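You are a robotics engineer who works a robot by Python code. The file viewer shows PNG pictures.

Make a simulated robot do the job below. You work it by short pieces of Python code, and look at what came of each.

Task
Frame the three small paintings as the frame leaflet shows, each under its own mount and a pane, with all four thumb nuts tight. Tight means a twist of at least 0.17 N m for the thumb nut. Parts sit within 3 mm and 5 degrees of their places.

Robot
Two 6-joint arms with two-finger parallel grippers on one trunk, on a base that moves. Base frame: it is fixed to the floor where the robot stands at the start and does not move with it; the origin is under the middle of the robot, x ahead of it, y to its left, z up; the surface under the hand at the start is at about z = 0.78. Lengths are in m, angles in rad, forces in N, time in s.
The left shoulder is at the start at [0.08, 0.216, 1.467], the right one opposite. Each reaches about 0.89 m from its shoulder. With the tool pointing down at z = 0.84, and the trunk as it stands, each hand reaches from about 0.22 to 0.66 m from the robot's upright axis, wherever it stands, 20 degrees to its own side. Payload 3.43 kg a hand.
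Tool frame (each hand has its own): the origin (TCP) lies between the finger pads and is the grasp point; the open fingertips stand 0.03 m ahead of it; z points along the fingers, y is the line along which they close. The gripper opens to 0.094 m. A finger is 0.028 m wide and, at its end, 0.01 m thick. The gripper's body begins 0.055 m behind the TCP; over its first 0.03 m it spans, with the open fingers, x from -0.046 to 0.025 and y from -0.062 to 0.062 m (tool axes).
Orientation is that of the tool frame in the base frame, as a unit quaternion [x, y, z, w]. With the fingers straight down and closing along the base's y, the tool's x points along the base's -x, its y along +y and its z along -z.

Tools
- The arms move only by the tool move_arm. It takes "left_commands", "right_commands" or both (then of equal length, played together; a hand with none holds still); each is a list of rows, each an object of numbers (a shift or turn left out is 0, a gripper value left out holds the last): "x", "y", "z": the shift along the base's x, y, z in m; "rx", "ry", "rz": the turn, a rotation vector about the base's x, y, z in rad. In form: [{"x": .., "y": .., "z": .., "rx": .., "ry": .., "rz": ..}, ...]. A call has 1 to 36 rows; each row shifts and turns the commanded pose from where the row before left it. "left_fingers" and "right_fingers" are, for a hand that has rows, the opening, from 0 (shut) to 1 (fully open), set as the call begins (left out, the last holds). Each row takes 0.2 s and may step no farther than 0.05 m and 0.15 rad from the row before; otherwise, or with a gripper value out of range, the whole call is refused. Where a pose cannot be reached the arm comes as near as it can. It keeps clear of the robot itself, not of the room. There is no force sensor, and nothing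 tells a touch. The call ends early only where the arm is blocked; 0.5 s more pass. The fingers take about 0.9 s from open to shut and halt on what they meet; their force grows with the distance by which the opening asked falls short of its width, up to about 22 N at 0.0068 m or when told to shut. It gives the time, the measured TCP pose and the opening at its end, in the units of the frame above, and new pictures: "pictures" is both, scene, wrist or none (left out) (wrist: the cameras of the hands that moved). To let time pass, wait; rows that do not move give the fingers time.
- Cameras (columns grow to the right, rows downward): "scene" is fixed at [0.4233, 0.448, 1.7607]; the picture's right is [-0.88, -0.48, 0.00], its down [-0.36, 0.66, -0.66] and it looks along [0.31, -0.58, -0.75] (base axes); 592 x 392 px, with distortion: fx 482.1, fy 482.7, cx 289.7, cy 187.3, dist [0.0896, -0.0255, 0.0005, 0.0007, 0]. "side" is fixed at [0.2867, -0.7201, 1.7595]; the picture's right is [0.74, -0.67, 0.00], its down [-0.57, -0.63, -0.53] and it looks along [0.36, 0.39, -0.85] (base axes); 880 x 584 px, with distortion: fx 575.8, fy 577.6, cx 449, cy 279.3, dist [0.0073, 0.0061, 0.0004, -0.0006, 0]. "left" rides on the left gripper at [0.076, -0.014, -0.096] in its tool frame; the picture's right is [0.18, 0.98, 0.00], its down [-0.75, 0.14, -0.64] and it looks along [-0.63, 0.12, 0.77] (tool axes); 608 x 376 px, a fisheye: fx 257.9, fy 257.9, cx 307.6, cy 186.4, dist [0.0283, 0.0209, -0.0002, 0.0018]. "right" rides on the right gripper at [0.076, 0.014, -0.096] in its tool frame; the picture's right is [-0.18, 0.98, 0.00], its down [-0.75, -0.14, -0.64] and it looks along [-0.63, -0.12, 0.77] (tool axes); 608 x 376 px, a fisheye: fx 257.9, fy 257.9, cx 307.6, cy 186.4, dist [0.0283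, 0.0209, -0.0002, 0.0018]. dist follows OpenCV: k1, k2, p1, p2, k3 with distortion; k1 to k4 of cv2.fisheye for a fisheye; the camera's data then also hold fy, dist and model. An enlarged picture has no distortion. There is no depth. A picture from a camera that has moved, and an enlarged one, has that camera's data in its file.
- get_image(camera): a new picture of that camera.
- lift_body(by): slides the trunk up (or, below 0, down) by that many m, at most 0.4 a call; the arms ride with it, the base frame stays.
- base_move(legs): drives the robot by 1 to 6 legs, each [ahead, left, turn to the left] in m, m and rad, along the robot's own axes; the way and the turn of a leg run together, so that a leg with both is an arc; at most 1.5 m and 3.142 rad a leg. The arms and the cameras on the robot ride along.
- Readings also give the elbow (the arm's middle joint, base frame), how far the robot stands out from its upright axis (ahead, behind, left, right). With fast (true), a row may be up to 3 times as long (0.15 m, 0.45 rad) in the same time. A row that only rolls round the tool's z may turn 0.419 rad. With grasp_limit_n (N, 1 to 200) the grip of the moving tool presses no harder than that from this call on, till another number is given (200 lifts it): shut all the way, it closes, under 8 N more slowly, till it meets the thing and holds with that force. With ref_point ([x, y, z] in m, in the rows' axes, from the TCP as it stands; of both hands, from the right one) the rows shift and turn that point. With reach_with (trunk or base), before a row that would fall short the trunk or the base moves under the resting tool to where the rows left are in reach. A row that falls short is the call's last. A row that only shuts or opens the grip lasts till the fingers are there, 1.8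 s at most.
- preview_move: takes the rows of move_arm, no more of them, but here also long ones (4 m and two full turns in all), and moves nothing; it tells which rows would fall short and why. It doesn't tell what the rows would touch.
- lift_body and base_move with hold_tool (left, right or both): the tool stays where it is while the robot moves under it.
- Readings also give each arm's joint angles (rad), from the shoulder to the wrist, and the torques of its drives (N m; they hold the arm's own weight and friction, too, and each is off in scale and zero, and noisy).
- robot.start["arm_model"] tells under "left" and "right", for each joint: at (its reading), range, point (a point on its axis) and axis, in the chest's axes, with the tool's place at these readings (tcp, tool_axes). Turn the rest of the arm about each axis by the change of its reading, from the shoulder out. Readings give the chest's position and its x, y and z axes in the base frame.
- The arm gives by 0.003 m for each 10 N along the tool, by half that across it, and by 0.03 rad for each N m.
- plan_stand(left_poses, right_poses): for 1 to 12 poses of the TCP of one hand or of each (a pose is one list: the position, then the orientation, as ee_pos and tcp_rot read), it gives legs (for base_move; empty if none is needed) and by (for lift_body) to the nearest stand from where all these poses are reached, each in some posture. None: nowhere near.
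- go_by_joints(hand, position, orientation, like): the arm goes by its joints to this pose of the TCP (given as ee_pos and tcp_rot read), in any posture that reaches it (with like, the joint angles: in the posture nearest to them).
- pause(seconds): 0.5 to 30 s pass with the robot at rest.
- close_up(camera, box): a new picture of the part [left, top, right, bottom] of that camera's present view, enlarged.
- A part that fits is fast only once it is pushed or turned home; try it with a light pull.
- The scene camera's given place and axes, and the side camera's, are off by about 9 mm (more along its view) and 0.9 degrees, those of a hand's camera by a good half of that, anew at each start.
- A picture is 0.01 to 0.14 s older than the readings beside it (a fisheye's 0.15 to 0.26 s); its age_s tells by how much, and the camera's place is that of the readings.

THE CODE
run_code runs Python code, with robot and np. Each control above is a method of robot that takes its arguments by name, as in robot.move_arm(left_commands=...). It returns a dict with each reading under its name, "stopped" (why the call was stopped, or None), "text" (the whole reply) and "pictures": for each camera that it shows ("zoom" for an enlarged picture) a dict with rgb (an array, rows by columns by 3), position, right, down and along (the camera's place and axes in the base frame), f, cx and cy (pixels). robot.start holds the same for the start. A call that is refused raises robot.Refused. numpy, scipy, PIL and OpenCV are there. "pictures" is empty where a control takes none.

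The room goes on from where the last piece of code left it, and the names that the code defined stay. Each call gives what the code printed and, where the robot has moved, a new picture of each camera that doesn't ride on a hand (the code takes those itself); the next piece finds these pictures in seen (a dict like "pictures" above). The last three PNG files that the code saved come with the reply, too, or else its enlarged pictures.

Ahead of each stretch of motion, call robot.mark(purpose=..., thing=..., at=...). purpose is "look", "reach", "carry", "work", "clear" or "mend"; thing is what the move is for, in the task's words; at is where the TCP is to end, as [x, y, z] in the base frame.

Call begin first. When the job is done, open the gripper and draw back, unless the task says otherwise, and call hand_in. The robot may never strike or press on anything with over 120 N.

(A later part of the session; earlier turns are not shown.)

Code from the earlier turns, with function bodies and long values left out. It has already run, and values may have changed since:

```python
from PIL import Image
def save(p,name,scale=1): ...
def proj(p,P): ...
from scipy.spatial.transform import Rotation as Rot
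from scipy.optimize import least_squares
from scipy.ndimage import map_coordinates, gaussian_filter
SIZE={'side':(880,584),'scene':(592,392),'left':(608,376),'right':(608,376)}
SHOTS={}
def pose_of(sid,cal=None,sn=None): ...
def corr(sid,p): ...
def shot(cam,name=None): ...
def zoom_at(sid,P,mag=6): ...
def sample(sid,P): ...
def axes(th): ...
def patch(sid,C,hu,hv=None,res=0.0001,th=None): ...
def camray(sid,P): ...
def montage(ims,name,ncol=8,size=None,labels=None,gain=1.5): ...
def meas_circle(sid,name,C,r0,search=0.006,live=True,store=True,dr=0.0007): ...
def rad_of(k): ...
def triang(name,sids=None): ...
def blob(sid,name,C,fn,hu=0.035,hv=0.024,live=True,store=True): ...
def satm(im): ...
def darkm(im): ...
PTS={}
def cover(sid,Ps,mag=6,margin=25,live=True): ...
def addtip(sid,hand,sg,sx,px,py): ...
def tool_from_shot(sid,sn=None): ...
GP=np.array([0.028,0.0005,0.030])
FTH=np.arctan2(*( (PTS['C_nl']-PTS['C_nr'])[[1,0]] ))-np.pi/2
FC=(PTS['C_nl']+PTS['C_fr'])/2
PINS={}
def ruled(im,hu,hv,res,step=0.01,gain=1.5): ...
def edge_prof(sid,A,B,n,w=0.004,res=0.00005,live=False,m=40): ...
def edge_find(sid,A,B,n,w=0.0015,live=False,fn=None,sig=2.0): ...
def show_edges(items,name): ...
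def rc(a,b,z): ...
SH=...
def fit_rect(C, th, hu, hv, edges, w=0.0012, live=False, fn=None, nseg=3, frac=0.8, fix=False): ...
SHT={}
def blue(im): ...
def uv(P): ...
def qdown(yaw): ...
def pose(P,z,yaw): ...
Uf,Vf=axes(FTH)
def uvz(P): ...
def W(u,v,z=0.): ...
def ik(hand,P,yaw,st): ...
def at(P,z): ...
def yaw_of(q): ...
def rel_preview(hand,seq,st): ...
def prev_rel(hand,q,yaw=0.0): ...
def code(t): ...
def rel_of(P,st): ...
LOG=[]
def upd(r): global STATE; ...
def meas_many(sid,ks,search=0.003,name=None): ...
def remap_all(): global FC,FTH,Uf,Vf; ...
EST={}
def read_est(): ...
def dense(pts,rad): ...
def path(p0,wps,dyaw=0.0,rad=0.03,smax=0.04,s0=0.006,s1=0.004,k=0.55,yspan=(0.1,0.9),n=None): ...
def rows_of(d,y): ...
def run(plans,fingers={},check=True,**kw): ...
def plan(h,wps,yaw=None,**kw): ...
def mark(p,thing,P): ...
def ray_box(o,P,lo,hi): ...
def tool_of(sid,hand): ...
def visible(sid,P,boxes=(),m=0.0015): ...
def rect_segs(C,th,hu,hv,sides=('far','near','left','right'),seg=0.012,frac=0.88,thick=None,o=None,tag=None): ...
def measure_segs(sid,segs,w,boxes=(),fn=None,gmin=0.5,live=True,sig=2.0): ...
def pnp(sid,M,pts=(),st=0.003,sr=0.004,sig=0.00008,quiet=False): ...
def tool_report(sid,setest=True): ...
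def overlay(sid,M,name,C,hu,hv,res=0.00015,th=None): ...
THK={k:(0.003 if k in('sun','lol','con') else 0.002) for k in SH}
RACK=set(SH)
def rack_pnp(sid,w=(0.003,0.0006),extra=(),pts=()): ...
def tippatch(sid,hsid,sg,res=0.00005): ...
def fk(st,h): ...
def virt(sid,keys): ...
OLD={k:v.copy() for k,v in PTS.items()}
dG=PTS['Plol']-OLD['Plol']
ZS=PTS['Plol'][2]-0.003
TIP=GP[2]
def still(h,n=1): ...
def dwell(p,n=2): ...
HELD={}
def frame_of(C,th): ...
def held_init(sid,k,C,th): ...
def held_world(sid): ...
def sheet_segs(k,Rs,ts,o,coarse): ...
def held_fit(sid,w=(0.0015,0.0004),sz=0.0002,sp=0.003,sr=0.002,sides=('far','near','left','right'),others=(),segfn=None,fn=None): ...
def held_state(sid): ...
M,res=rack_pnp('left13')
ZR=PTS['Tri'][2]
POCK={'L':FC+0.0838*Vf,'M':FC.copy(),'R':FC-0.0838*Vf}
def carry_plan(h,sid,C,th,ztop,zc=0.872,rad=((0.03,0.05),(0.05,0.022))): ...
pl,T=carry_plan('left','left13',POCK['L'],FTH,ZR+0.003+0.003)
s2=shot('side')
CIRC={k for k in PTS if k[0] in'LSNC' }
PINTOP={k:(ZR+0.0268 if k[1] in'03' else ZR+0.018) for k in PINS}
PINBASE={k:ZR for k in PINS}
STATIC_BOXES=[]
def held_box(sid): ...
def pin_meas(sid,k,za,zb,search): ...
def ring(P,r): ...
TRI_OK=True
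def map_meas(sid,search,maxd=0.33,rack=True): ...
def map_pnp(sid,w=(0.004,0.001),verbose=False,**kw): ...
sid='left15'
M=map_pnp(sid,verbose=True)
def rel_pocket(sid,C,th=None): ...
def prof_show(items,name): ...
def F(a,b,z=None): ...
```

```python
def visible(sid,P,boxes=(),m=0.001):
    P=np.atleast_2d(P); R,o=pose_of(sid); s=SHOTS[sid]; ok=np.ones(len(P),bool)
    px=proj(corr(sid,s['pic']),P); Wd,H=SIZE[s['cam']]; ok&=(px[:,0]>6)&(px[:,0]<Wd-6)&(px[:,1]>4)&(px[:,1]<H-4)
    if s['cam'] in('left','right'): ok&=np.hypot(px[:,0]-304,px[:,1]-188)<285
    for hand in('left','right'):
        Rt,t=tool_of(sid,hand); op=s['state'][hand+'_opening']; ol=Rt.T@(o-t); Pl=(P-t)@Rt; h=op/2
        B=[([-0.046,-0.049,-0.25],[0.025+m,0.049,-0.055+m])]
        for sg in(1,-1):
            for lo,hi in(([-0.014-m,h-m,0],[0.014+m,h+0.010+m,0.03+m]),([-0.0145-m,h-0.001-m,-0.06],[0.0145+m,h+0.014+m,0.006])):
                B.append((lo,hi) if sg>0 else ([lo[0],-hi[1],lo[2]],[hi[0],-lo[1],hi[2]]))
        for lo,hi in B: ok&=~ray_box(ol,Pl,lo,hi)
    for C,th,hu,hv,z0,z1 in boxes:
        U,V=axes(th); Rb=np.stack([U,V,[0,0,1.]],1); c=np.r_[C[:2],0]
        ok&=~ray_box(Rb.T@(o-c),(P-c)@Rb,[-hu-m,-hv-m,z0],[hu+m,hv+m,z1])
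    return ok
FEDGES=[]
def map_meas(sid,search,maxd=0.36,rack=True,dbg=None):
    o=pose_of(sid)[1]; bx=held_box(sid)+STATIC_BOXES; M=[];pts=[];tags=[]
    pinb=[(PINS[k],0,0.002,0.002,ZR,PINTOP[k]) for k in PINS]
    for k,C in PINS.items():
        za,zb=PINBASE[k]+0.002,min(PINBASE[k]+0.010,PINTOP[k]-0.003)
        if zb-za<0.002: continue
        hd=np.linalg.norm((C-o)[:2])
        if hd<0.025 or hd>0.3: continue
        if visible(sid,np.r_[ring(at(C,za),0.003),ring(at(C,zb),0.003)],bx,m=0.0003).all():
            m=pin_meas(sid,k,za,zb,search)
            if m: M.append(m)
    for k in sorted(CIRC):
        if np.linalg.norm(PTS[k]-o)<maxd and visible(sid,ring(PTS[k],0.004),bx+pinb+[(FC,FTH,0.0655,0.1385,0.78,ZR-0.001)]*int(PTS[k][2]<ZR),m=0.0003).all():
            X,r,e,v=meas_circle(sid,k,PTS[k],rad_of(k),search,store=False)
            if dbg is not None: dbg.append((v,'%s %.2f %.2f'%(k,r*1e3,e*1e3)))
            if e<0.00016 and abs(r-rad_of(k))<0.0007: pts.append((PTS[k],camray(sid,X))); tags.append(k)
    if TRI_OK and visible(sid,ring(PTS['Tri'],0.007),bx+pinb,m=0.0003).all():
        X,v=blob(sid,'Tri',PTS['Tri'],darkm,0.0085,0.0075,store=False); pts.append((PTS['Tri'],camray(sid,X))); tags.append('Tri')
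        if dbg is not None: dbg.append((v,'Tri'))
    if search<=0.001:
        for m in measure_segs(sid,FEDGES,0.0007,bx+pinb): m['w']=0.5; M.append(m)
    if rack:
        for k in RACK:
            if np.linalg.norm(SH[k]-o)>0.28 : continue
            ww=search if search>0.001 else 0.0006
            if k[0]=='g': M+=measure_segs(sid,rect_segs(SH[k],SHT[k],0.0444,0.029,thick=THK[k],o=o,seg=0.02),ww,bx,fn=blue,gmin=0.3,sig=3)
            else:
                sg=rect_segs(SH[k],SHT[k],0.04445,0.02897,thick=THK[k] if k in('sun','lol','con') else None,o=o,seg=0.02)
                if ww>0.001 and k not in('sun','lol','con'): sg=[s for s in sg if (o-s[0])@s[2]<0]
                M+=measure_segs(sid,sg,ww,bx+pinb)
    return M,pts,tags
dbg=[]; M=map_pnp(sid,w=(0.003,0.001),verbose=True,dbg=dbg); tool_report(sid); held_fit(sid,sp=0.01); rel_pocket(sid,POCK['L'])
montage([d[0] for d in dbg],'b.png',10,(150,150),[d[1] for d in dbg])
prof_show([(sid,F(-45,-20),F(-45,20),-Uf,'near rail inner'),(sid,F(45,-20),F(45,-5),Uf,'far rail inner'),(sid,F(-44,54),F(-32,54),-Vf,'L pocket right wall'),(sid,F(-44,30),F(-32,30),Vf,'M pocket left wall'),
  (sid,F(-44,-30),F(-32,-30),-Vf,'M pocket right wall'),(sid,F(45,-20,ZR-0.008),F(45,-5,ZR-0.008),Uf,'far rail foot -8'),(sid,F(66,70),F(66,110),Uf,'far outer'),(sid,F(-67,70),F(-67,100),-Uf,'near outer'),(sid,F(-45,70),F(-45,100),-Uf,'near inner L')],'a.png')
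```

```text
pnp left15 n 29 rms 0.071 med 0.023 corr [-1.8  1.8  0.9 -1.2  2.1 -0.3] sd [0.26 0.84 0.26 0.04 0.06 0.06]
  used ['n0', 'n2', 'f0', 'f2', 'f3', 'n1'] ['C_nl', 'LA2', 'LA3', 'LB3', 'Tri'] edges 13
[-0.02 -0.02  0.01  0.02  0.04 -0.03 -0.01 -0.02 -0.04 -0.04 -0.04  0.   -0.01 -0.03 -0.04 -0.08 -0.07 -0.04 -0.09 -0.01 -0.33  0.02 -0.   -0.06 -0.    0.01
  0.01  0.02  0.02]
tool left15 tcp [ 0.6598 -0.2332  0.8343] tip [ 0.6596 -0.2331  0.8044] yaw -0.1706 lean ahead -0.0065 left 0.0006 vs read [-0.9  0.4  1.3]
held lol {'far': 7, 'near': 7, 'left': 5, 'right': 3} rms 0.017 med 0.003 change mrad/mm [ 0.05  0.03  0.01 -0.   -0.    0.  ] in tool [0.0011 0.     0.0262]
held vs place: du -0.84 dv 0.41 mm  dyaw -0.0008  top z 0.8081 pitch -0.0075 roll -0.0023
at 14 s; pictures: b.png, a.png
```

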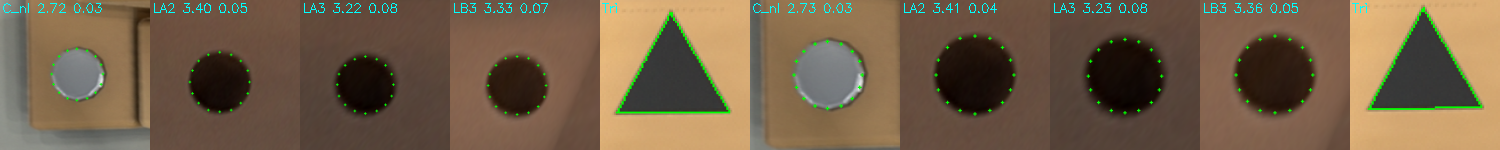

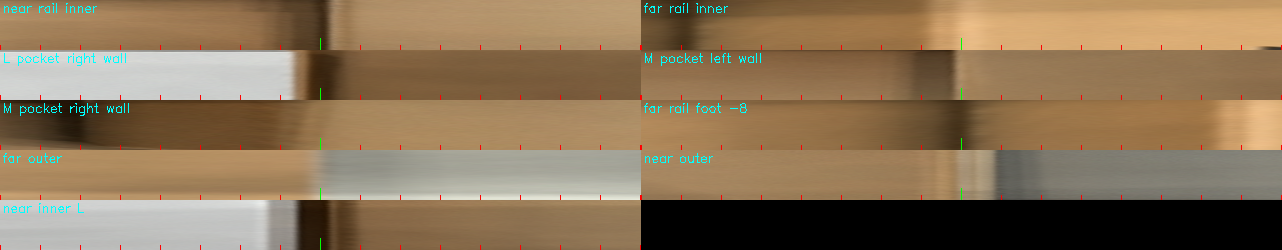

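```python
ZF=ZR-0.008
def steps(h,lst,n0=2):
    d=np.array([l[:3] for l in lst],float); y=np.array([l[3] if len(l)>3 else 0 for l in lst],float); return dwell((d,y),n0)
ts,yw=rel_pocket(sid,POCK['L']); e=POCK['L']-ts
r=run({'left':steps('left',[[e[0],e[1],-0.001,FTH-yw],[0,0,-0.0013]])})
sid=shot('left'); M=map_pnp(sid,w=(0.003,0.001)); tool_report(sid); held_fit(sid,sp=0.01); ts,yw=rel_pocket(sid,POCK['L'])
```

```text
held vs place: du -0.84 dv 0.41 mm  dyaw -0.0008  top z 0.8081 pitch -0.0075 roll -0.0023
t 15.1 left n 4 read [0.6611, -0.2345, 0.8307] err mm [ 0.7 -0.8 -1.3] yaw -0.1703 open 0.0576
pnp left17 n 30 rms 0.068 med 0.024 corr [ 0.2  1.7 -0.4  0.7  1.4 -0. ] sd [0.26 0.84 0.24 0.04 0.06 0.06]
  used ['n0', 'n2', 'f0', 'f2', 'f3', 'n1'] ['C_nl', 'LA2', 'LA3', 'LB3', 'Tri'] edges 14
tool left17 tcp [ 0.6611 -0.2332  0.8319] tip [ 0.6609 -0.2332  0.8019] yaw -0.1705 lean ahead -0.0059 left -0.0001 vs read [-0.   1.3  1.2]
held lol {'far': 7, 'near': 7, 'left': 5, 'right': 3} rms 0.008 med 0.006 change mrad/mm [-1.42  0.15 -0.83  0.01  0.01 -0.  ] in tool [0.0011 0.     0.0262]
held vs place: du 0.46 dv 0.58 mm  dyaw -0.0015  top z 0.8056 pitch -0.0071 roll -0.0044
at 15 s; pictures: scene, side, 394_zoom.png, 395_zoom.png, 396_zoom.png
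```

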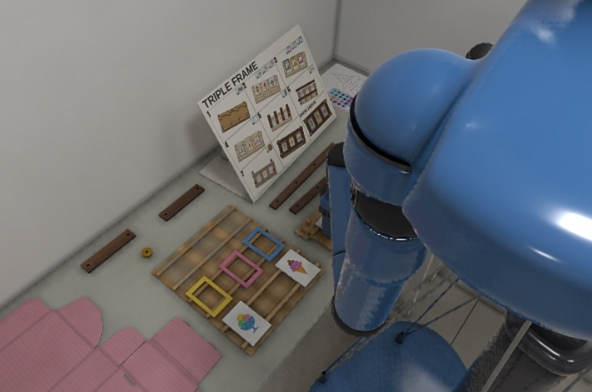

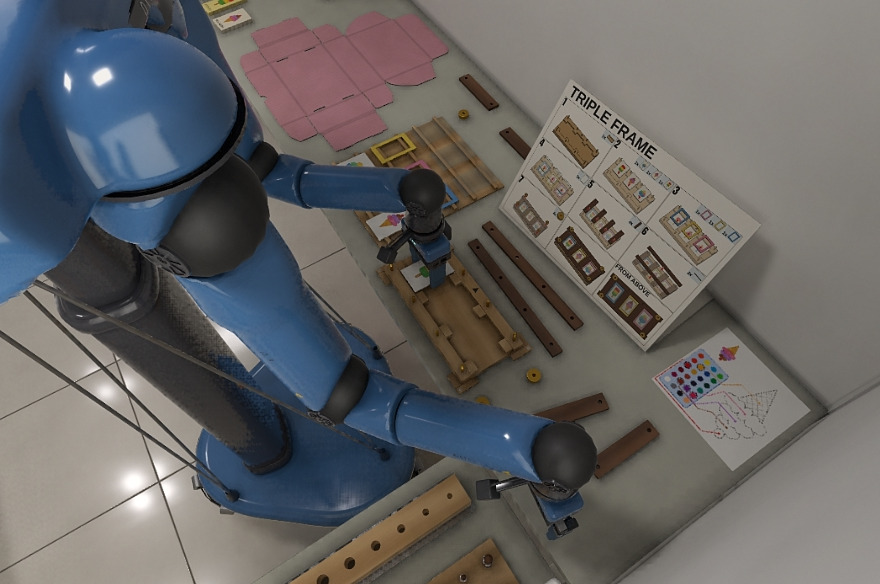

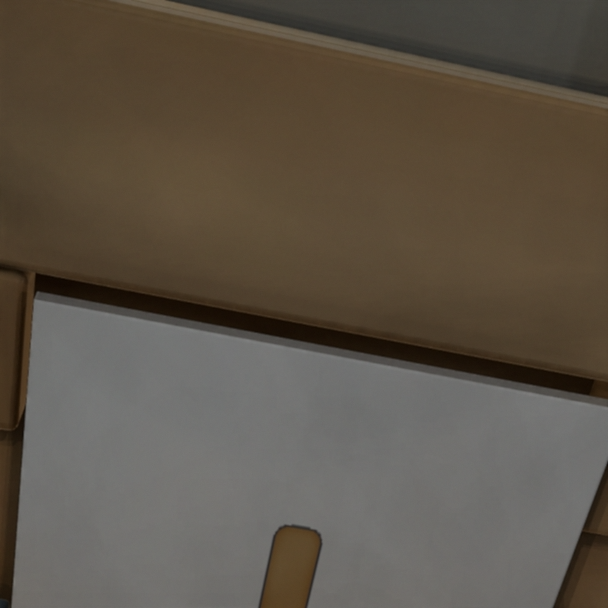

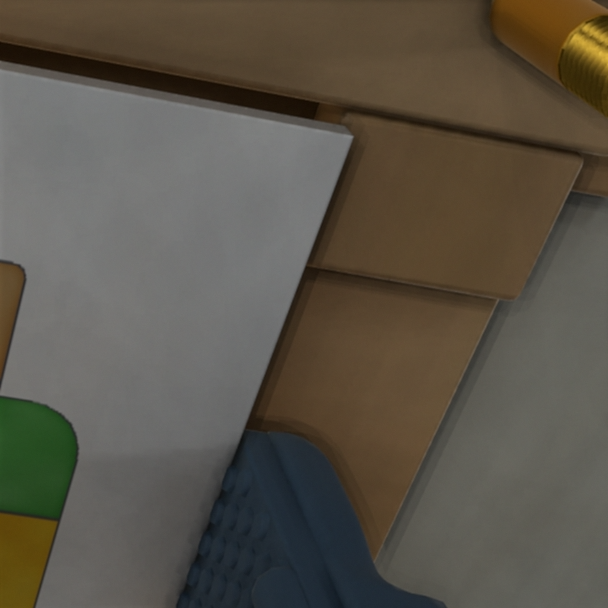

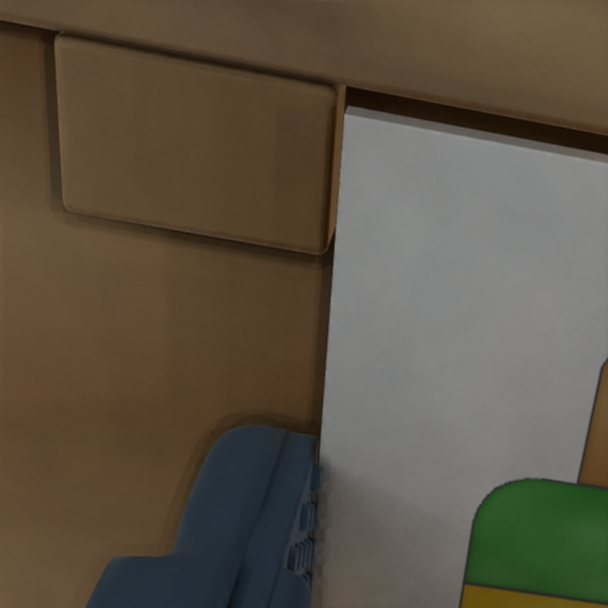

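```python
def blank(): Image.new('RGB',(8,8)).save('z.png')
TRACK=[]
def nudge(h,C,dz_list,gain=1.0,th=None):
    global sid
    th=FTH if th is None else th
    ts,yw,_,_=held_state(sid); e=(C-ts)*gain; t0=EST[h][0].copy()
    L=[[e[0],e[1],dz_list[0],(th-yw)*gain]]+[[0,0,z] for z in dz_list[1:]]
    r=run({h:steps(h,L)}); cmd=np.array([e[0],e[1],sum(dz_list)])
    sid=shot(h); map_pnp(sid,w=(0.003,0.001)); tool_report(sid); got=EST[h][0]-t0; TRACK.append((cmd,got))
    print('cmd',np.round(1e3*np.array([cmd@Uf,cmd@Vf,cmd[2]]),2),'got',np.round(1e3*np.array([got@Uf,got@Vf,got[2]]),2),r[h+'_joint angles'])
print(LOG[-2]['left_joint angles'],LOG[-1]['left_joint angles'])
nudge('left',POCK['L'],[-0.0004,-0.001,-0.0014],gain=0.8)
held_fit(sid,sp=0.01,sr=0.005,sz=0.0005); rel_pocket(sid,POCK['L']); blank()
```

```text
[-0.703, 0.002, 0.0, 1.831, 0.003, -1.834, 0.874] [-0.702, 0.002, 0.0, 1.822, 0.002, -1.826, 0.871]
t 16.2 left n 5 read [0.661, -0.2341, 0.828] err mm [ 0.5 -0.5 -1.1] yaw -0.1703 open 0.0576
pnp left18 n 33 rms 0.066 med 0.023 corr [ 1.4  1.2 -0.1  0.9  1.   0.2] sd [0.23 0.75 0.25 0.04 0.06 0.05]
  used ['n0', 'n2', 'f0', 'f2', 'f3', 'n1'] ['C_nl', 'LA2', 'LA3', 'LB3', 'Tri'] edges 17
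tool left18 tcp [ 0.6605 -0.234   0.8291] tip [ 0.6604 -0.2339  0.7991] yaw -0.1705 lean ahead -0.0059 left -0.0004 vs read [-0.5  0.1  1.1]
cmd [-0.36 -0.46 -2.8 ] got [-0.43 -0.83 -2.82] [-0.703, 0.002, 0.0, 1.812, 0.002, -1.817, 0.874]
held lol {'far': 7, 'near': 7, 'left': 5, 'right': 3} rms 0.022 med 0.011 change mrad/mm [ 2.93  9.97  3.28  0.69  0.08 -0.28] in tool [0.0004 0.0001 0.0265]
held vs place: du 0.71 dv -0.17 mm  dyaw 0.0017  top z 0.8025 pitch -0.0171 roll -0.0018
at 16 s; pictures: scene, side, z.png
```

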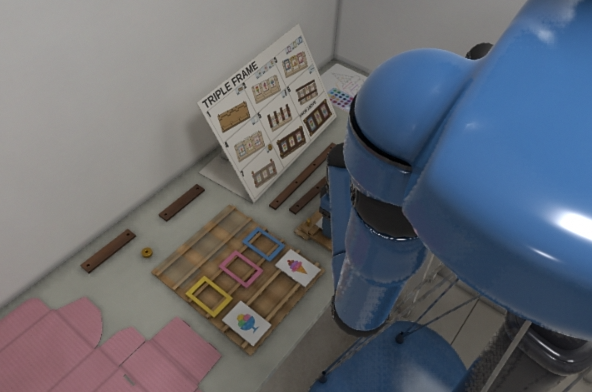

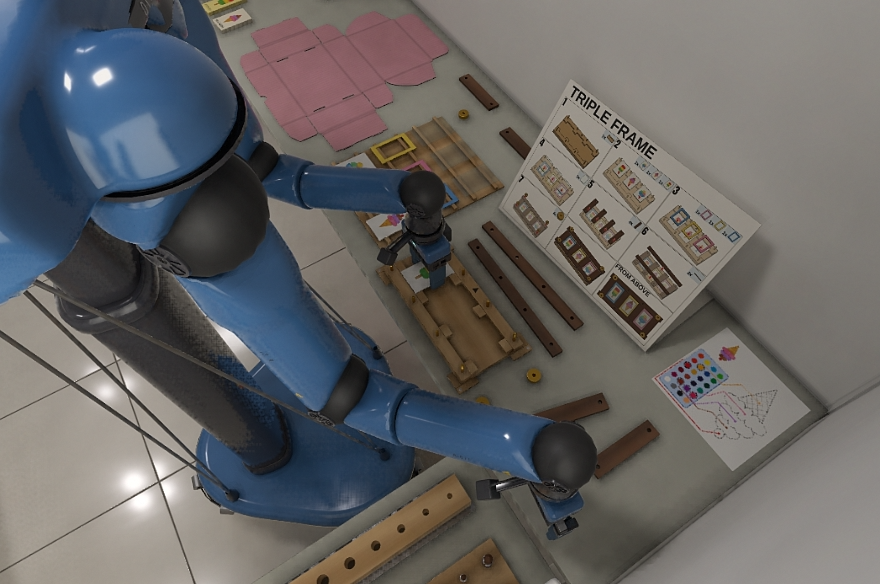

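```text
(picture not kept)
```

```python
HELD.update(R=Rot.from_matrix(HELD['R']).as_matrix()); held_init('left13','lol',np.array([0.6996,0.0001,0.7977]),-0.17192)
def chan_b(im): return im[...,2:3]
M=held_fit(sid,w=(0.0004,),sp=0.01,sr=0.003,fn=chan_b); rel_pocket(sid,POCK['L'])
overlay(sid,M,'a.png',at(POCK['L'],0.8028),0.055,0.05,0.0001)
s2=shot('side'); save(zoom_at(s2,POCK['L'],9),'b.png',1.5)
```

```text
held lol {'far': 7, 'near': 7, 'left': 5, 'right': 3} rms 0.007 med 0.004 change mrad/mm [-1.48  1.54 -0.19  0.04 -0.04  0.06] in tool [0.0011 0.     0.0262]
held vs place: du 0.02 dv -0.25 mm  dyaw -0.0012  top z 0.8029 pitch -0.0080 roll -0.0048
at 16 s; pictures: a.png, b.png
```

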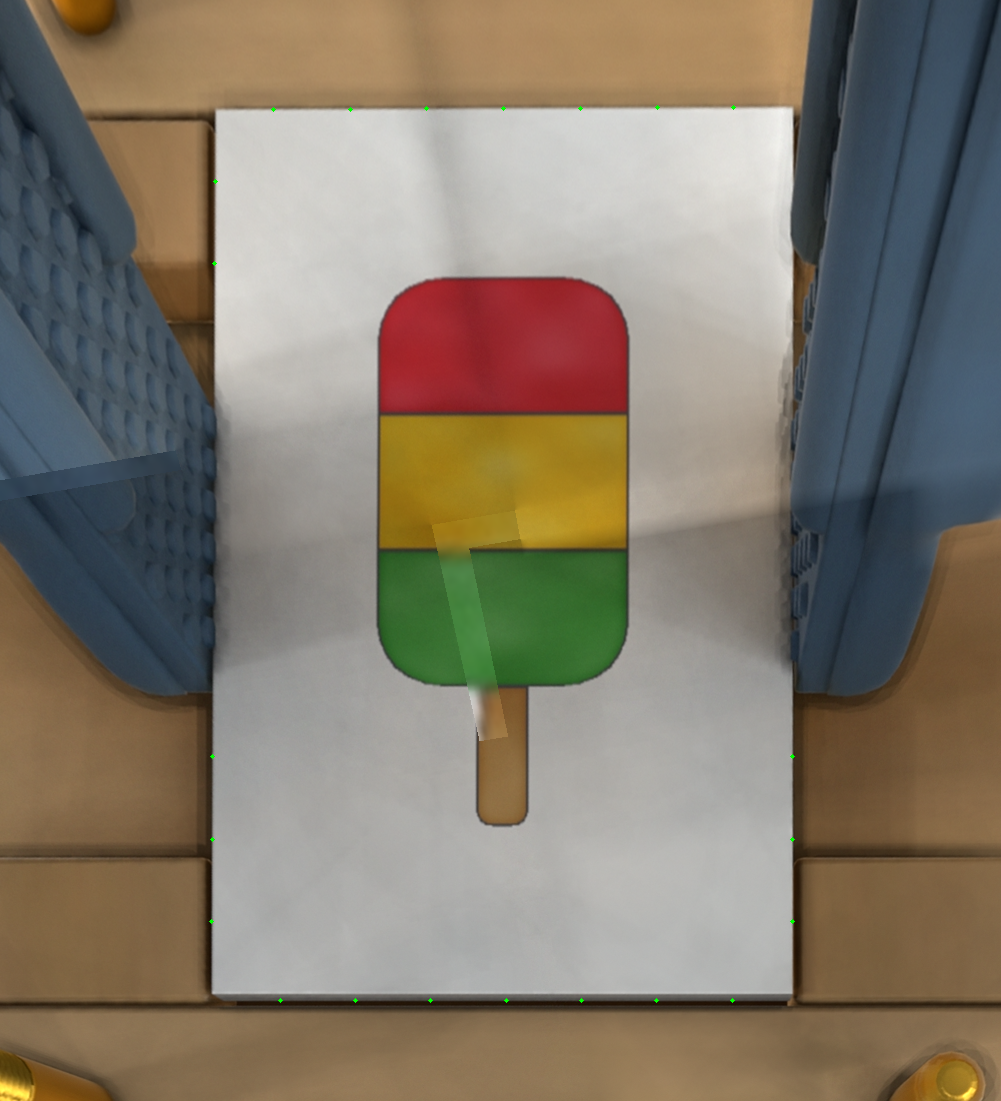

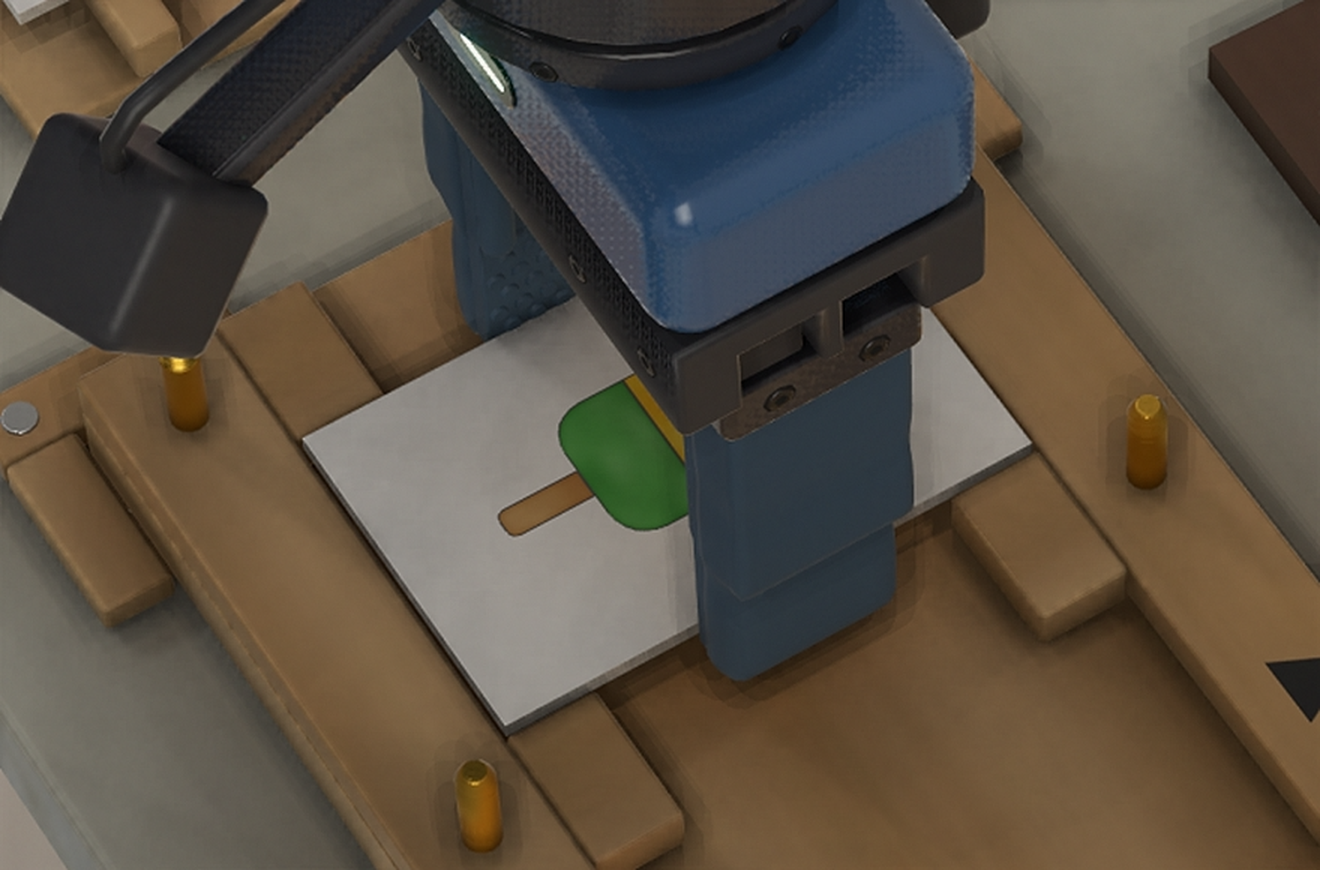

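```python
def fn_of(k):
    if k in('sun','lol','con'): return chan_b
    if k[0]=='g': return blue
    return None
def sink(h,dz,first=None):
    n=max(2,int(np.ceil(abs(dz)/0.003))); w=np.linspace(1.3,0.7,n); w/=w.sum()
    L=[[0,0,dz*a,0] for a in w]
    if first is not None: L=[list(first)]+L
    return steps(h,L,1)
def release(h,op): return run({h:still(h)},{h:op})
def reach_plan(h,G,yaw,zc=0.872,rad=((0.03,0.05),(0.05,0.025))):
    p0,y0=EST[h]
    return dwell(plan(h,[at(p0,zc),at(G,zc-0.008),G],yaw,rad=list(rad),s0=0.006,s1=0.004,yspan=(0.15,0.8)))
tip=EST['left'][0][2]-TIP
run({'left':sink('left',ZF+0.0003-tip)})
mark('clear','the lolly painting',EST['left'][0])
release('left',0.068)
sid=shot('left'); HELD.clear(); map_pnp(sid,w=(0.003,0.001)); tool_report(sid)
def placed_check(sid,k,C,ztop,others=()):
    held_init(sid,k,at(C,ztop),FTH); M=held_fit(sid,w=(0.0009,0.0004),sz=0.002,sp=0.02,sr=0.01,sides=('far','left','right'),fn=fn_of(k),others=others); r=rel_pocket(sid,C); HELD.clear(); return M
s2=shot('side'); save(zoom_at(s2,POCK['L'],9),'b.png',1.5)
M=placed_check(sid,'lol',POCK['L'],ZF+0.003); overlay(sid,M,'a.png',at(POCK['L'],ZF+0.003),0.055,0.05,0.00015)
```

```text
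t 16.9 left n 3 read [0.6601, -0.234, 0.8223] err mm [-0.3 -0.1 -1.5] yaw -0.1703 open 0.0576
t 17.7 left n 1 read [0.6601, -0.234, 0.822] err mm [-0.3 -0.1 -1.8] yaw -0.1621 open 0.0675
pnp left20 n 27 rms 0.078 med 0.046 corr [-2.1  0.5  0.   0.1  1.2  0.3] sd [0.28 0.93 0.32 0.04 0.1  0.07]
  used ['n0', 'n2', 'f2', 'f3', 'n1'] ['C_nl', 'LA2', 'LA3', 'LB3'] edges 14
tool left20 tcp [ 0.6604 -0.2331  0.8232] tip [ 0.6602 -0.2331  0.7932] yaw -0.1619 lean ahead -0.0060 left -0.0007 vs read [0.3 0.9 1.2]
held lol {'far': 7, 'left': 10, 'right': 10} rms 0.043 med 0.008 change mrad/mm [-0.86  1.35  0.6  -0.15  0.39 -0.87] in tool [ 0.0009 -0.0002  0.0275]
held vs place: du -0.15 dv 0.39 mm  dyaw 0.0006  top z 0.7956 pitch -0.0014 roll -0.0009
at 18 s; pictures: scene, side, b.png, a.png
```

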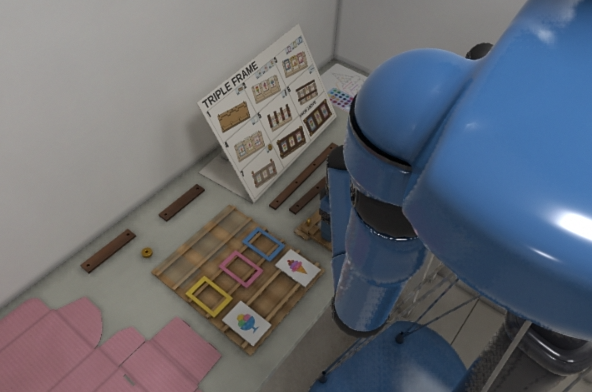

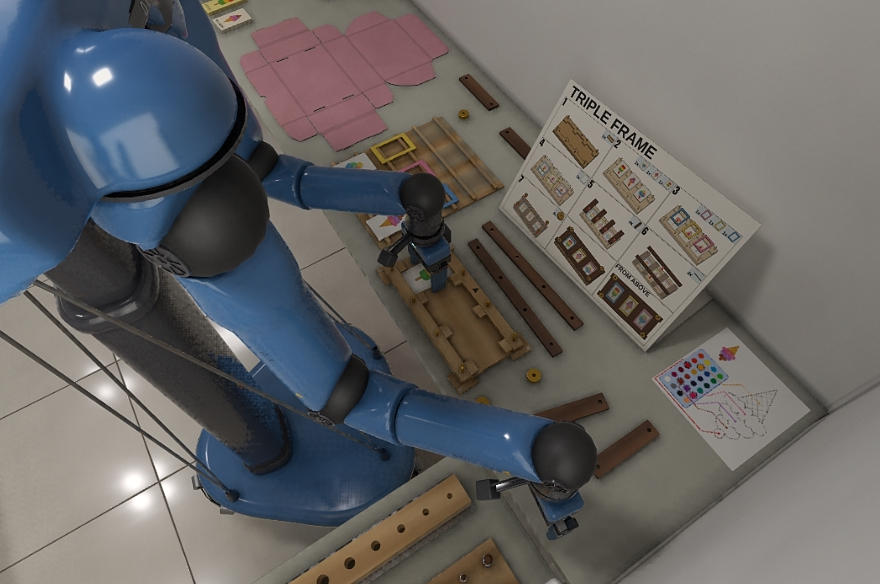

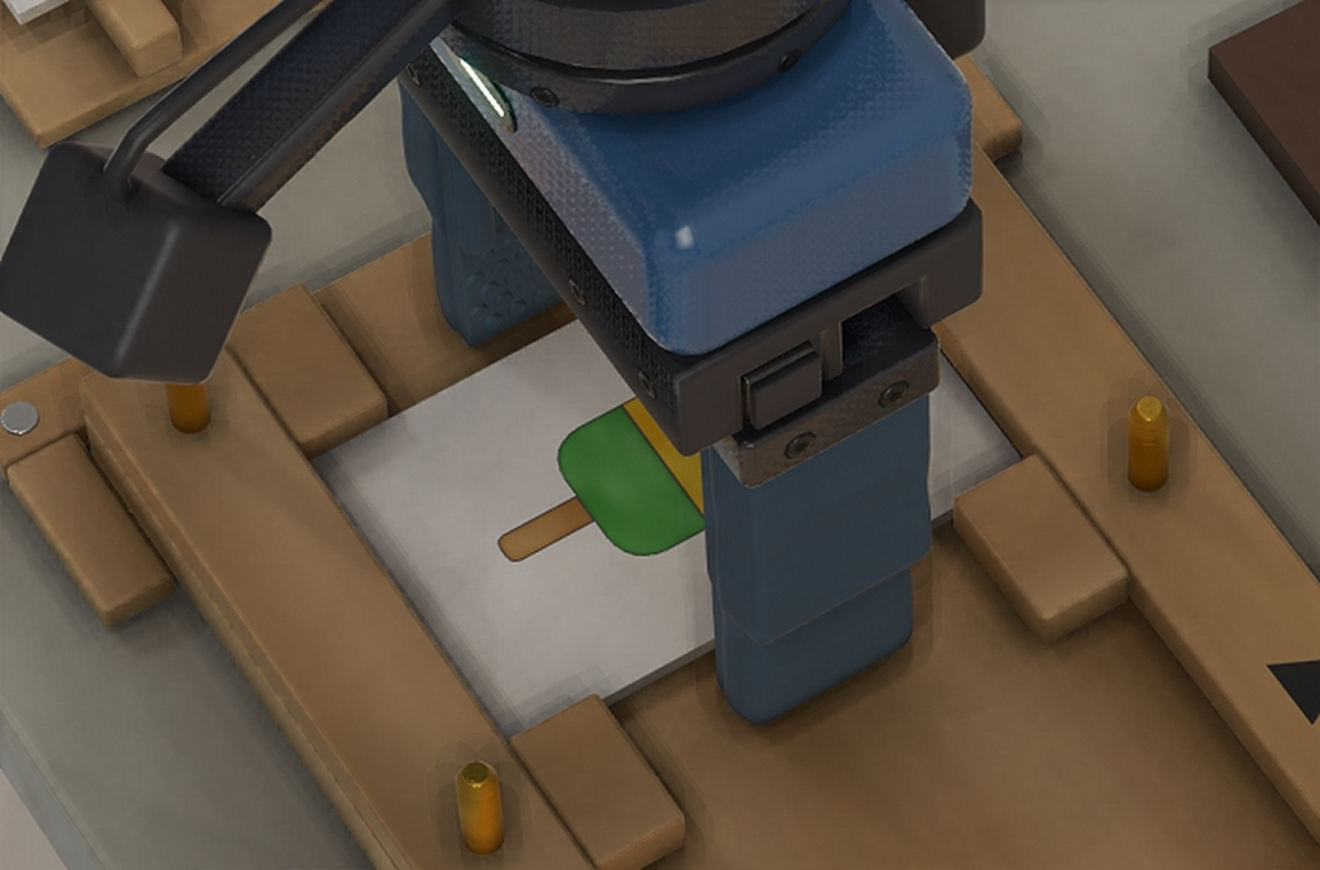

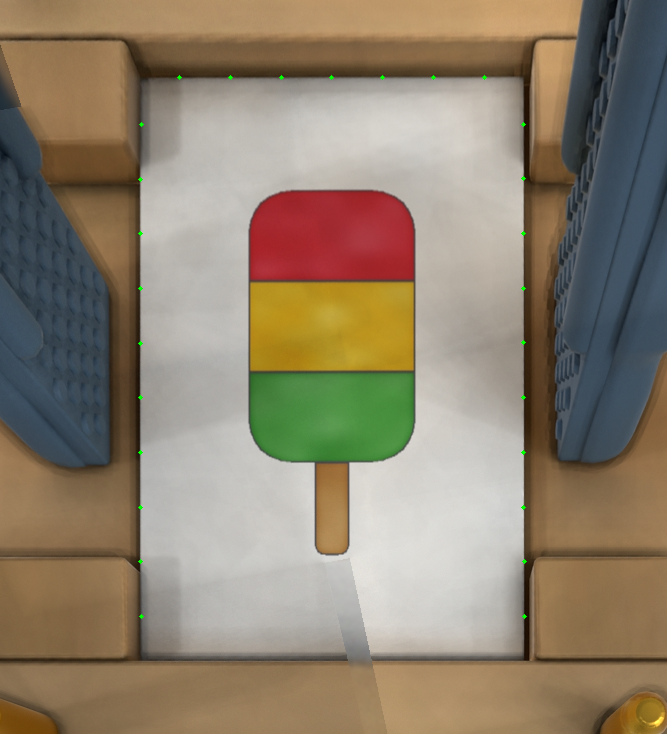

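```python
Cl=at(POCK['L']+(PTS['Plol']-SH['lol']),0.796); blob(sid,'Qlol',Cl,satm,hu=0.032,hv=0.02)
def pick_approach(k,thing,over=0.0007):
    global sid
    G=at(SH[k],ZS+TIP-over); mark('reach',thing,G)
    run({'left':reach_plan('left',G,SHT[k])})
    sid=shot('left'); map_pnp(sid,w=(0.004,0.001)); R,t,tip,yaw=tool_report(sid); d=tip-at(SH[k],ZS)
    print('tip vs sheet: du %.2f dv %.2f dz %.2f dyaw %.4f'%(d@Uf*1e3,d@Vf*1e3,d[2]*1e3,yaw-SHT[k])); return d
d=pick_approach('con','the cone painting')
s2=shot('side'); blob(s2,'Qlol',Cl,satm,hu=0.032,hv=0.02); print('painting top',triang('Qlol'))
save(SHOTS[sid]['pic'],'a.png',1.5)
```

```text
t 20.2 left n 12 read [0.6887, -0.0855, 0.824] err mm [ 0.9  0.5 -0.1] yaw -0.1703 open 0.0675
pnp left22 n 42 rms 0.068 med 0.039 corr [-0.3  1.8 -1.7 -0.4  0.4  0.6] sd [0.19 0.62 0.27 0.04 0.04 0.05]
  used ['n0', 'f0', 'f1'] ['LA0', 'LA1', 'LB1', 'Tri'] edges 31
tool left22 tcp [ 0.6883 -0.0857  0.8238] tip [ 0.6881 -0.0857  0.7939] yaw -0.1705 lean ahead -0.0052 left 0.0000 vs read [-0.4 -0.2 -0.2]
tip vs sheet: du 0.30 dv 0.42 dz -0.94 dyaw -0.0008
painting top [ 0.6644 -0.234   0.7955]
at 20 s; pictures: scene, side, a.png
```

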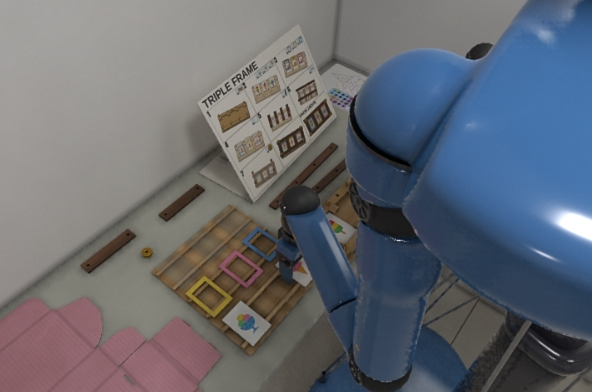

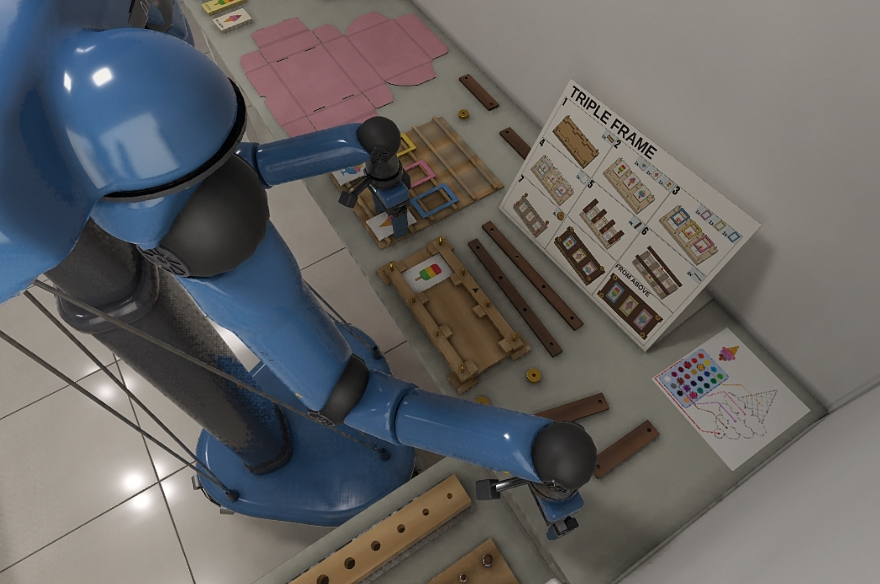

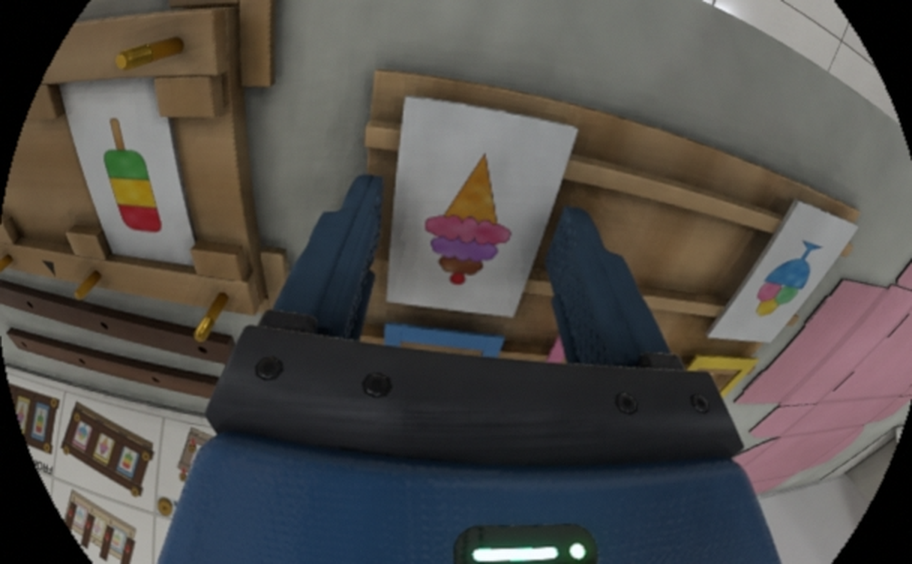

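```python
ZF=0.7925
def grip_sheet(k,force=8):
    global sid
    run({'left':still('left')},{'left':0.0},grasp_limit_n=force); RACK.discard(k)
    sid=shot('left'); held_init(sid,k,SH[k],SHT[k]); map_pnp(sid,w=(0.003,0.001)); tool_report(sid)
    held_init(sid,k,SH[k],SHT[k]); return held_fit(sid,fn=fn_of(k))
def carry_sheet(k,thing,C,gap=0.002):
    global sid
    pl,T=carry_plan('left',sid,C,FTH,ZR+gap+THK[k]); mark('carry',thing,T-[0,0,0.008])
    run({'left':dwell(pl)})
    sid=shot('left'); map_pnp(sid,w=(0.004,0.001)); tool_report(sid); M=held_fit(sid,w=(0.0004,),sp=0.006,fn=fn_of(k)); rel_pocket(sid,C); return M
grip_sheet('con'); M=carry_sheet('con','the cone painting',POCK['M'])
overlay(sid,M,'a.png',at(POCK['M'],held_state(sid)[0][2]),0.06,0.06,0.00015)
```

```text
t 21.9 left n 1 read [0.6893, -0.0868, 0.8239] err mm [ 1.2 -1.1  0.1] yaw -0.1703 open 0.0577
pnp left24 n 30 rms 0.066 med 0.040 corr [ 0.7  0.9 -0.9 -0.1  0.1  0.4] sd [0.29 0.67 0.34 0.05 0.1  0.05]
  used ['n0', 'f0', 'f1'] ['C_fl', 'LA0', 'LA1', 'LB1', 'Tri'] edges 17
tool left24 tcp [ 0.6881 -0.0865  0.8244] tip [ 0.6879 -0.0865  0.7944] yaw -0.1710 lean ahead -0.0045 left -0.0003 vs read [-1.2  0.3  0.5]
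held con {'far': 7, 'near': 7, 'left': 5, 'right': 3} rms 0.008 med 0.006 change mrad/mm [ 0.35 -1.96  0.11 -0.41 -0.42 -0.17] in tool [0.0007 0.     0.0268]
t 25.1 left n 15 read [0.6454, -0.317, 0.8327] err mm [-0.4 -0.8 -0.6] yaw -0.1723 open 0.0577
pnp left25 n 13 rms 0.076 med 0.031 corr [-0.4 -0.4 -0.6  1.2  2.2  1.4] sd [0.52 1.35 0.41 0.07 0.09 0.05]
  used ['n0', 'n2', 'n3', 'f0', 'f1', 'f3', 'n1'] ['C_nl', 'LA3', 'N1'] edges 0
tool left25 tcp [ 0.6457 -0.3162  0.8342] tip [ 0.6456 -0.3162  0.8042] yaw -0.1715 lean ahead -0.0021 left -0.0001 vs read [0.3 0.8 1.5]
held con {'far': 7, 'near': 7, 'left': 5, 'right': 3} rms 0.006 med 0.002 change mrad/mm [ 0.15  0.68 -0.23  0.03 -0.    0.02] in tool [0.0006 0.     0.0268]
held vs place: du -0.21 dv -0.01 mm  dyaw -0.0008  top z 0.8075 pitch 0.0037 roll 0.0007
at 25 s; pictures: scene, side, a.png
```

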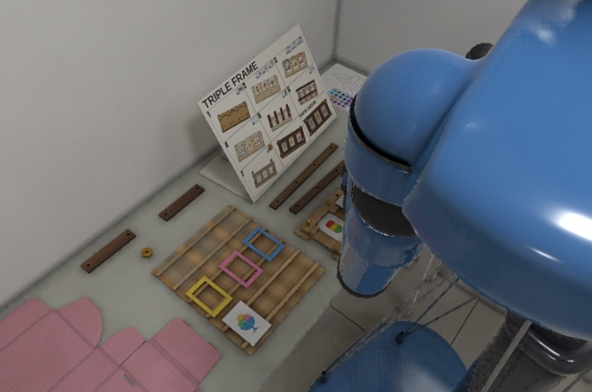

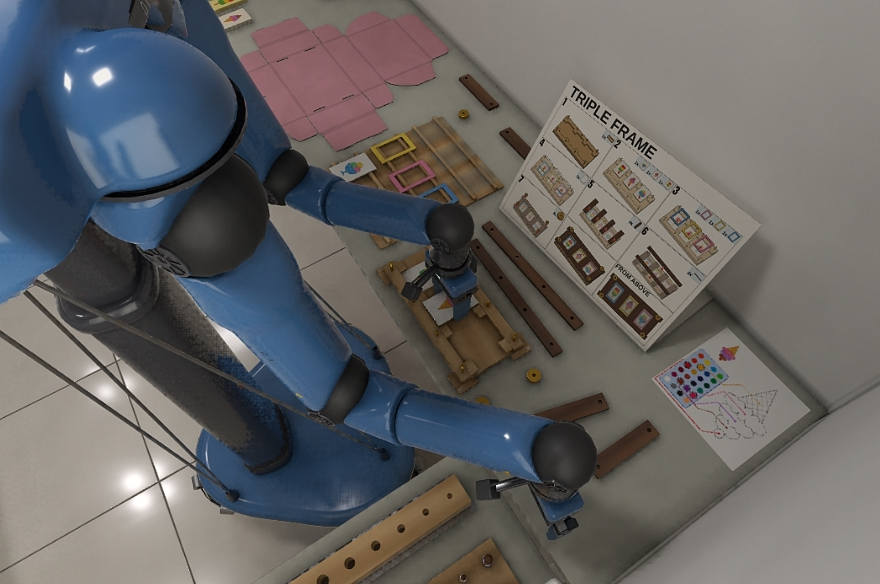

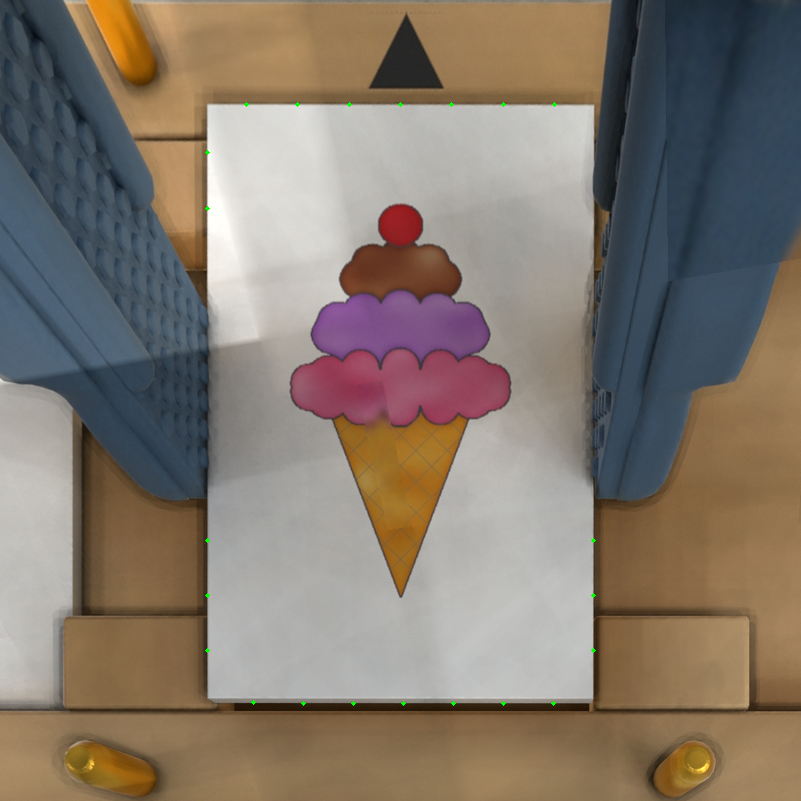

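```python
def put_down(k,thing,C,zseat,gain=0.5,clear=0.0005):
    global sid
    ts,yw,_,_=held_state(sid); e=(C-ts)*gain; tip=EST['left'][0][2]-TIP
    low=min(tip,ts[2]-THK[k]); dz=zseat+clear-low
    first=[e[0],e[1],-0.001,(FTH-yw)*gain]
    t0=EST['left'][0].copy(); H0=HELD['t'].copy()
    run({'left':dwell(sink('left',dz+0.001,first),1)})
    sid=shot('left'); map_pnp(sid,w=(0.003,0.001)); tool_report(sid); got=EST['left'][0]-t0
    print('cmd',np.round(1e3*np.array([e@Uf,e@Vf,dz]),2),'got',np.round(1e3*np.array([got@Uf,got@Vf,got[2]]),2))
    M=held_fit(sid,w=(0.0005,),sz=0.001,sp=0.02,sr=0.01,sides=('far','left','right'),fn=fn_of(k)); rel_pocket(sid,C)
    ts,yw,p,r=held_state(sid)
    overlay(sid,M,'a.png',at(C,ts[2]),0.06,0.06,0.00015)
    ok=len(M)>=10 and abs(p)<0.02 and abs(r)<0.02 and ts[2]-THK[k]-zseat<0.002 and np.linalg.norm((ts-C)[:2])<0.0012
    return ok
def let_go(thing):
    global sid
    mark('clear',thing,EST['left'][0]); release('left',0.068); HELD.clear()
    sid=shot('left'); map_pnp(sid,w=(0.003,0.001)); tool_report(sid)
ok=put_down('con','the cone painting',POCK['M'],ZF); print(ok)
if ok:
    let_go('the cone painting'); placed_check(sid,'con',POCK['M'],ZF+0.003)
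    d=pick_approach('sun','the sundae painting')
    s2=shot('side'); save(zoom_at(s2,POCK['M'],6),'b.png',1.2)
```

```text
t 26.6 left n 7 read [0.6456, -0.3172, 0.8217] err mm [-0.1 -1.  -1.3] yaw -0.1723 open 0.0577
pnp left26 n 9 rms 0.076 med 0.029 corr [-1.6  0.1 -2.3  0.3  0.4 -1. ] sd [0.67 2.31 0.45 0.06 0.12 0.08]
  used ['n0', 'n2', 'n3', 'f3', 'n1'] ['C_nl', 'N1'] edges 0
tool left26 tcp [ 0.6458 -0.316   0.8231] tip [ 0.6457 -0.316   0.7931] yaw -0.1713 lean ahead -0.0011 left -0.0003 vs read [0.2 1.2 1.4]
cmd [  0.1    0.01 -11.24] got [  0.1    0.17 -11.14]
held con {'far': 7, 'left': 5, 'right': 3} rms 0.089 med 0.011 change mrad/mm [ 4.57 10.92  4.36  0.77  0.06 -0.35] in tool [-0.0001  0.0001  0.0271]
held vs place: du 0.65 dv 0.22 mm  dyaw 0.0038  top z 0.7960 pitch -0.0062 roll 0.0050
True
t 27.2 left n 1 read [0.6457, -0.3173, 0.8217] err mm [-0.  -1.3 -1.4] yaw -0.1723 open 0.0673
pnp left27 n 9 rms 0.074 med 0.034 corr [-1.6 -0.  -2.3  0.3  0.4 -1. ] sd [0.69 2.31 0.45 0.06 0.13 0.08]
  used ['n0', 'n2', 'n3', 'f3', 'n1'] ['C_nl', 'N1'] edges 0
tool left27 tcp [ 0.6458 -0.3161  0.8232] tip [ 0.6458 -0.3161  0.7932] yaw -0.1713 lean ahead -0.0009 left -0.0004 vs read [0.1 1.2 1.5]
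held con {'far': 7, 'left': 10, 'right': 10} rms 0.064 med 0.007 change mrad/mm [-1.22 -2.18 -1.74 -0.2   0.11  0.2 ] in tool [0.0008 0.     0.0275]
held vs place: du -0.20 dv 0.11 mm  dyaw -0.0017  top z 0.7957 pitch 0.0022 roll -0.0012
t 30.9 left n 18 read [0.7154, 0.0847, 0.8224] err mm [-1.8 -0.6 -1.7] yaw -0.1723 open 0.0673
pnp left28 n 31 rms 0.041 med 0.018 corr [-0.5 -0.2 -0.6 -0.4  0.7 -1. ] sd [0.4  0.94 0.43 0.06 0.04 0.09]
  used [] ['C_fl'] edges 29
tool left28 tcp [0.7163 0.0844 0.8225] tip [0.7163 0.0845 0.7926] yaw -0.1710 lean ahead -0.0021 left -0.0001 vs read [ 0.9 -0.3  0.1]
tip vs sheet: du -0.82 dv -0.96 dz -2.24 dyaw -0.0014
at 31 s; pictures: scene, side, a.png, b.png
```

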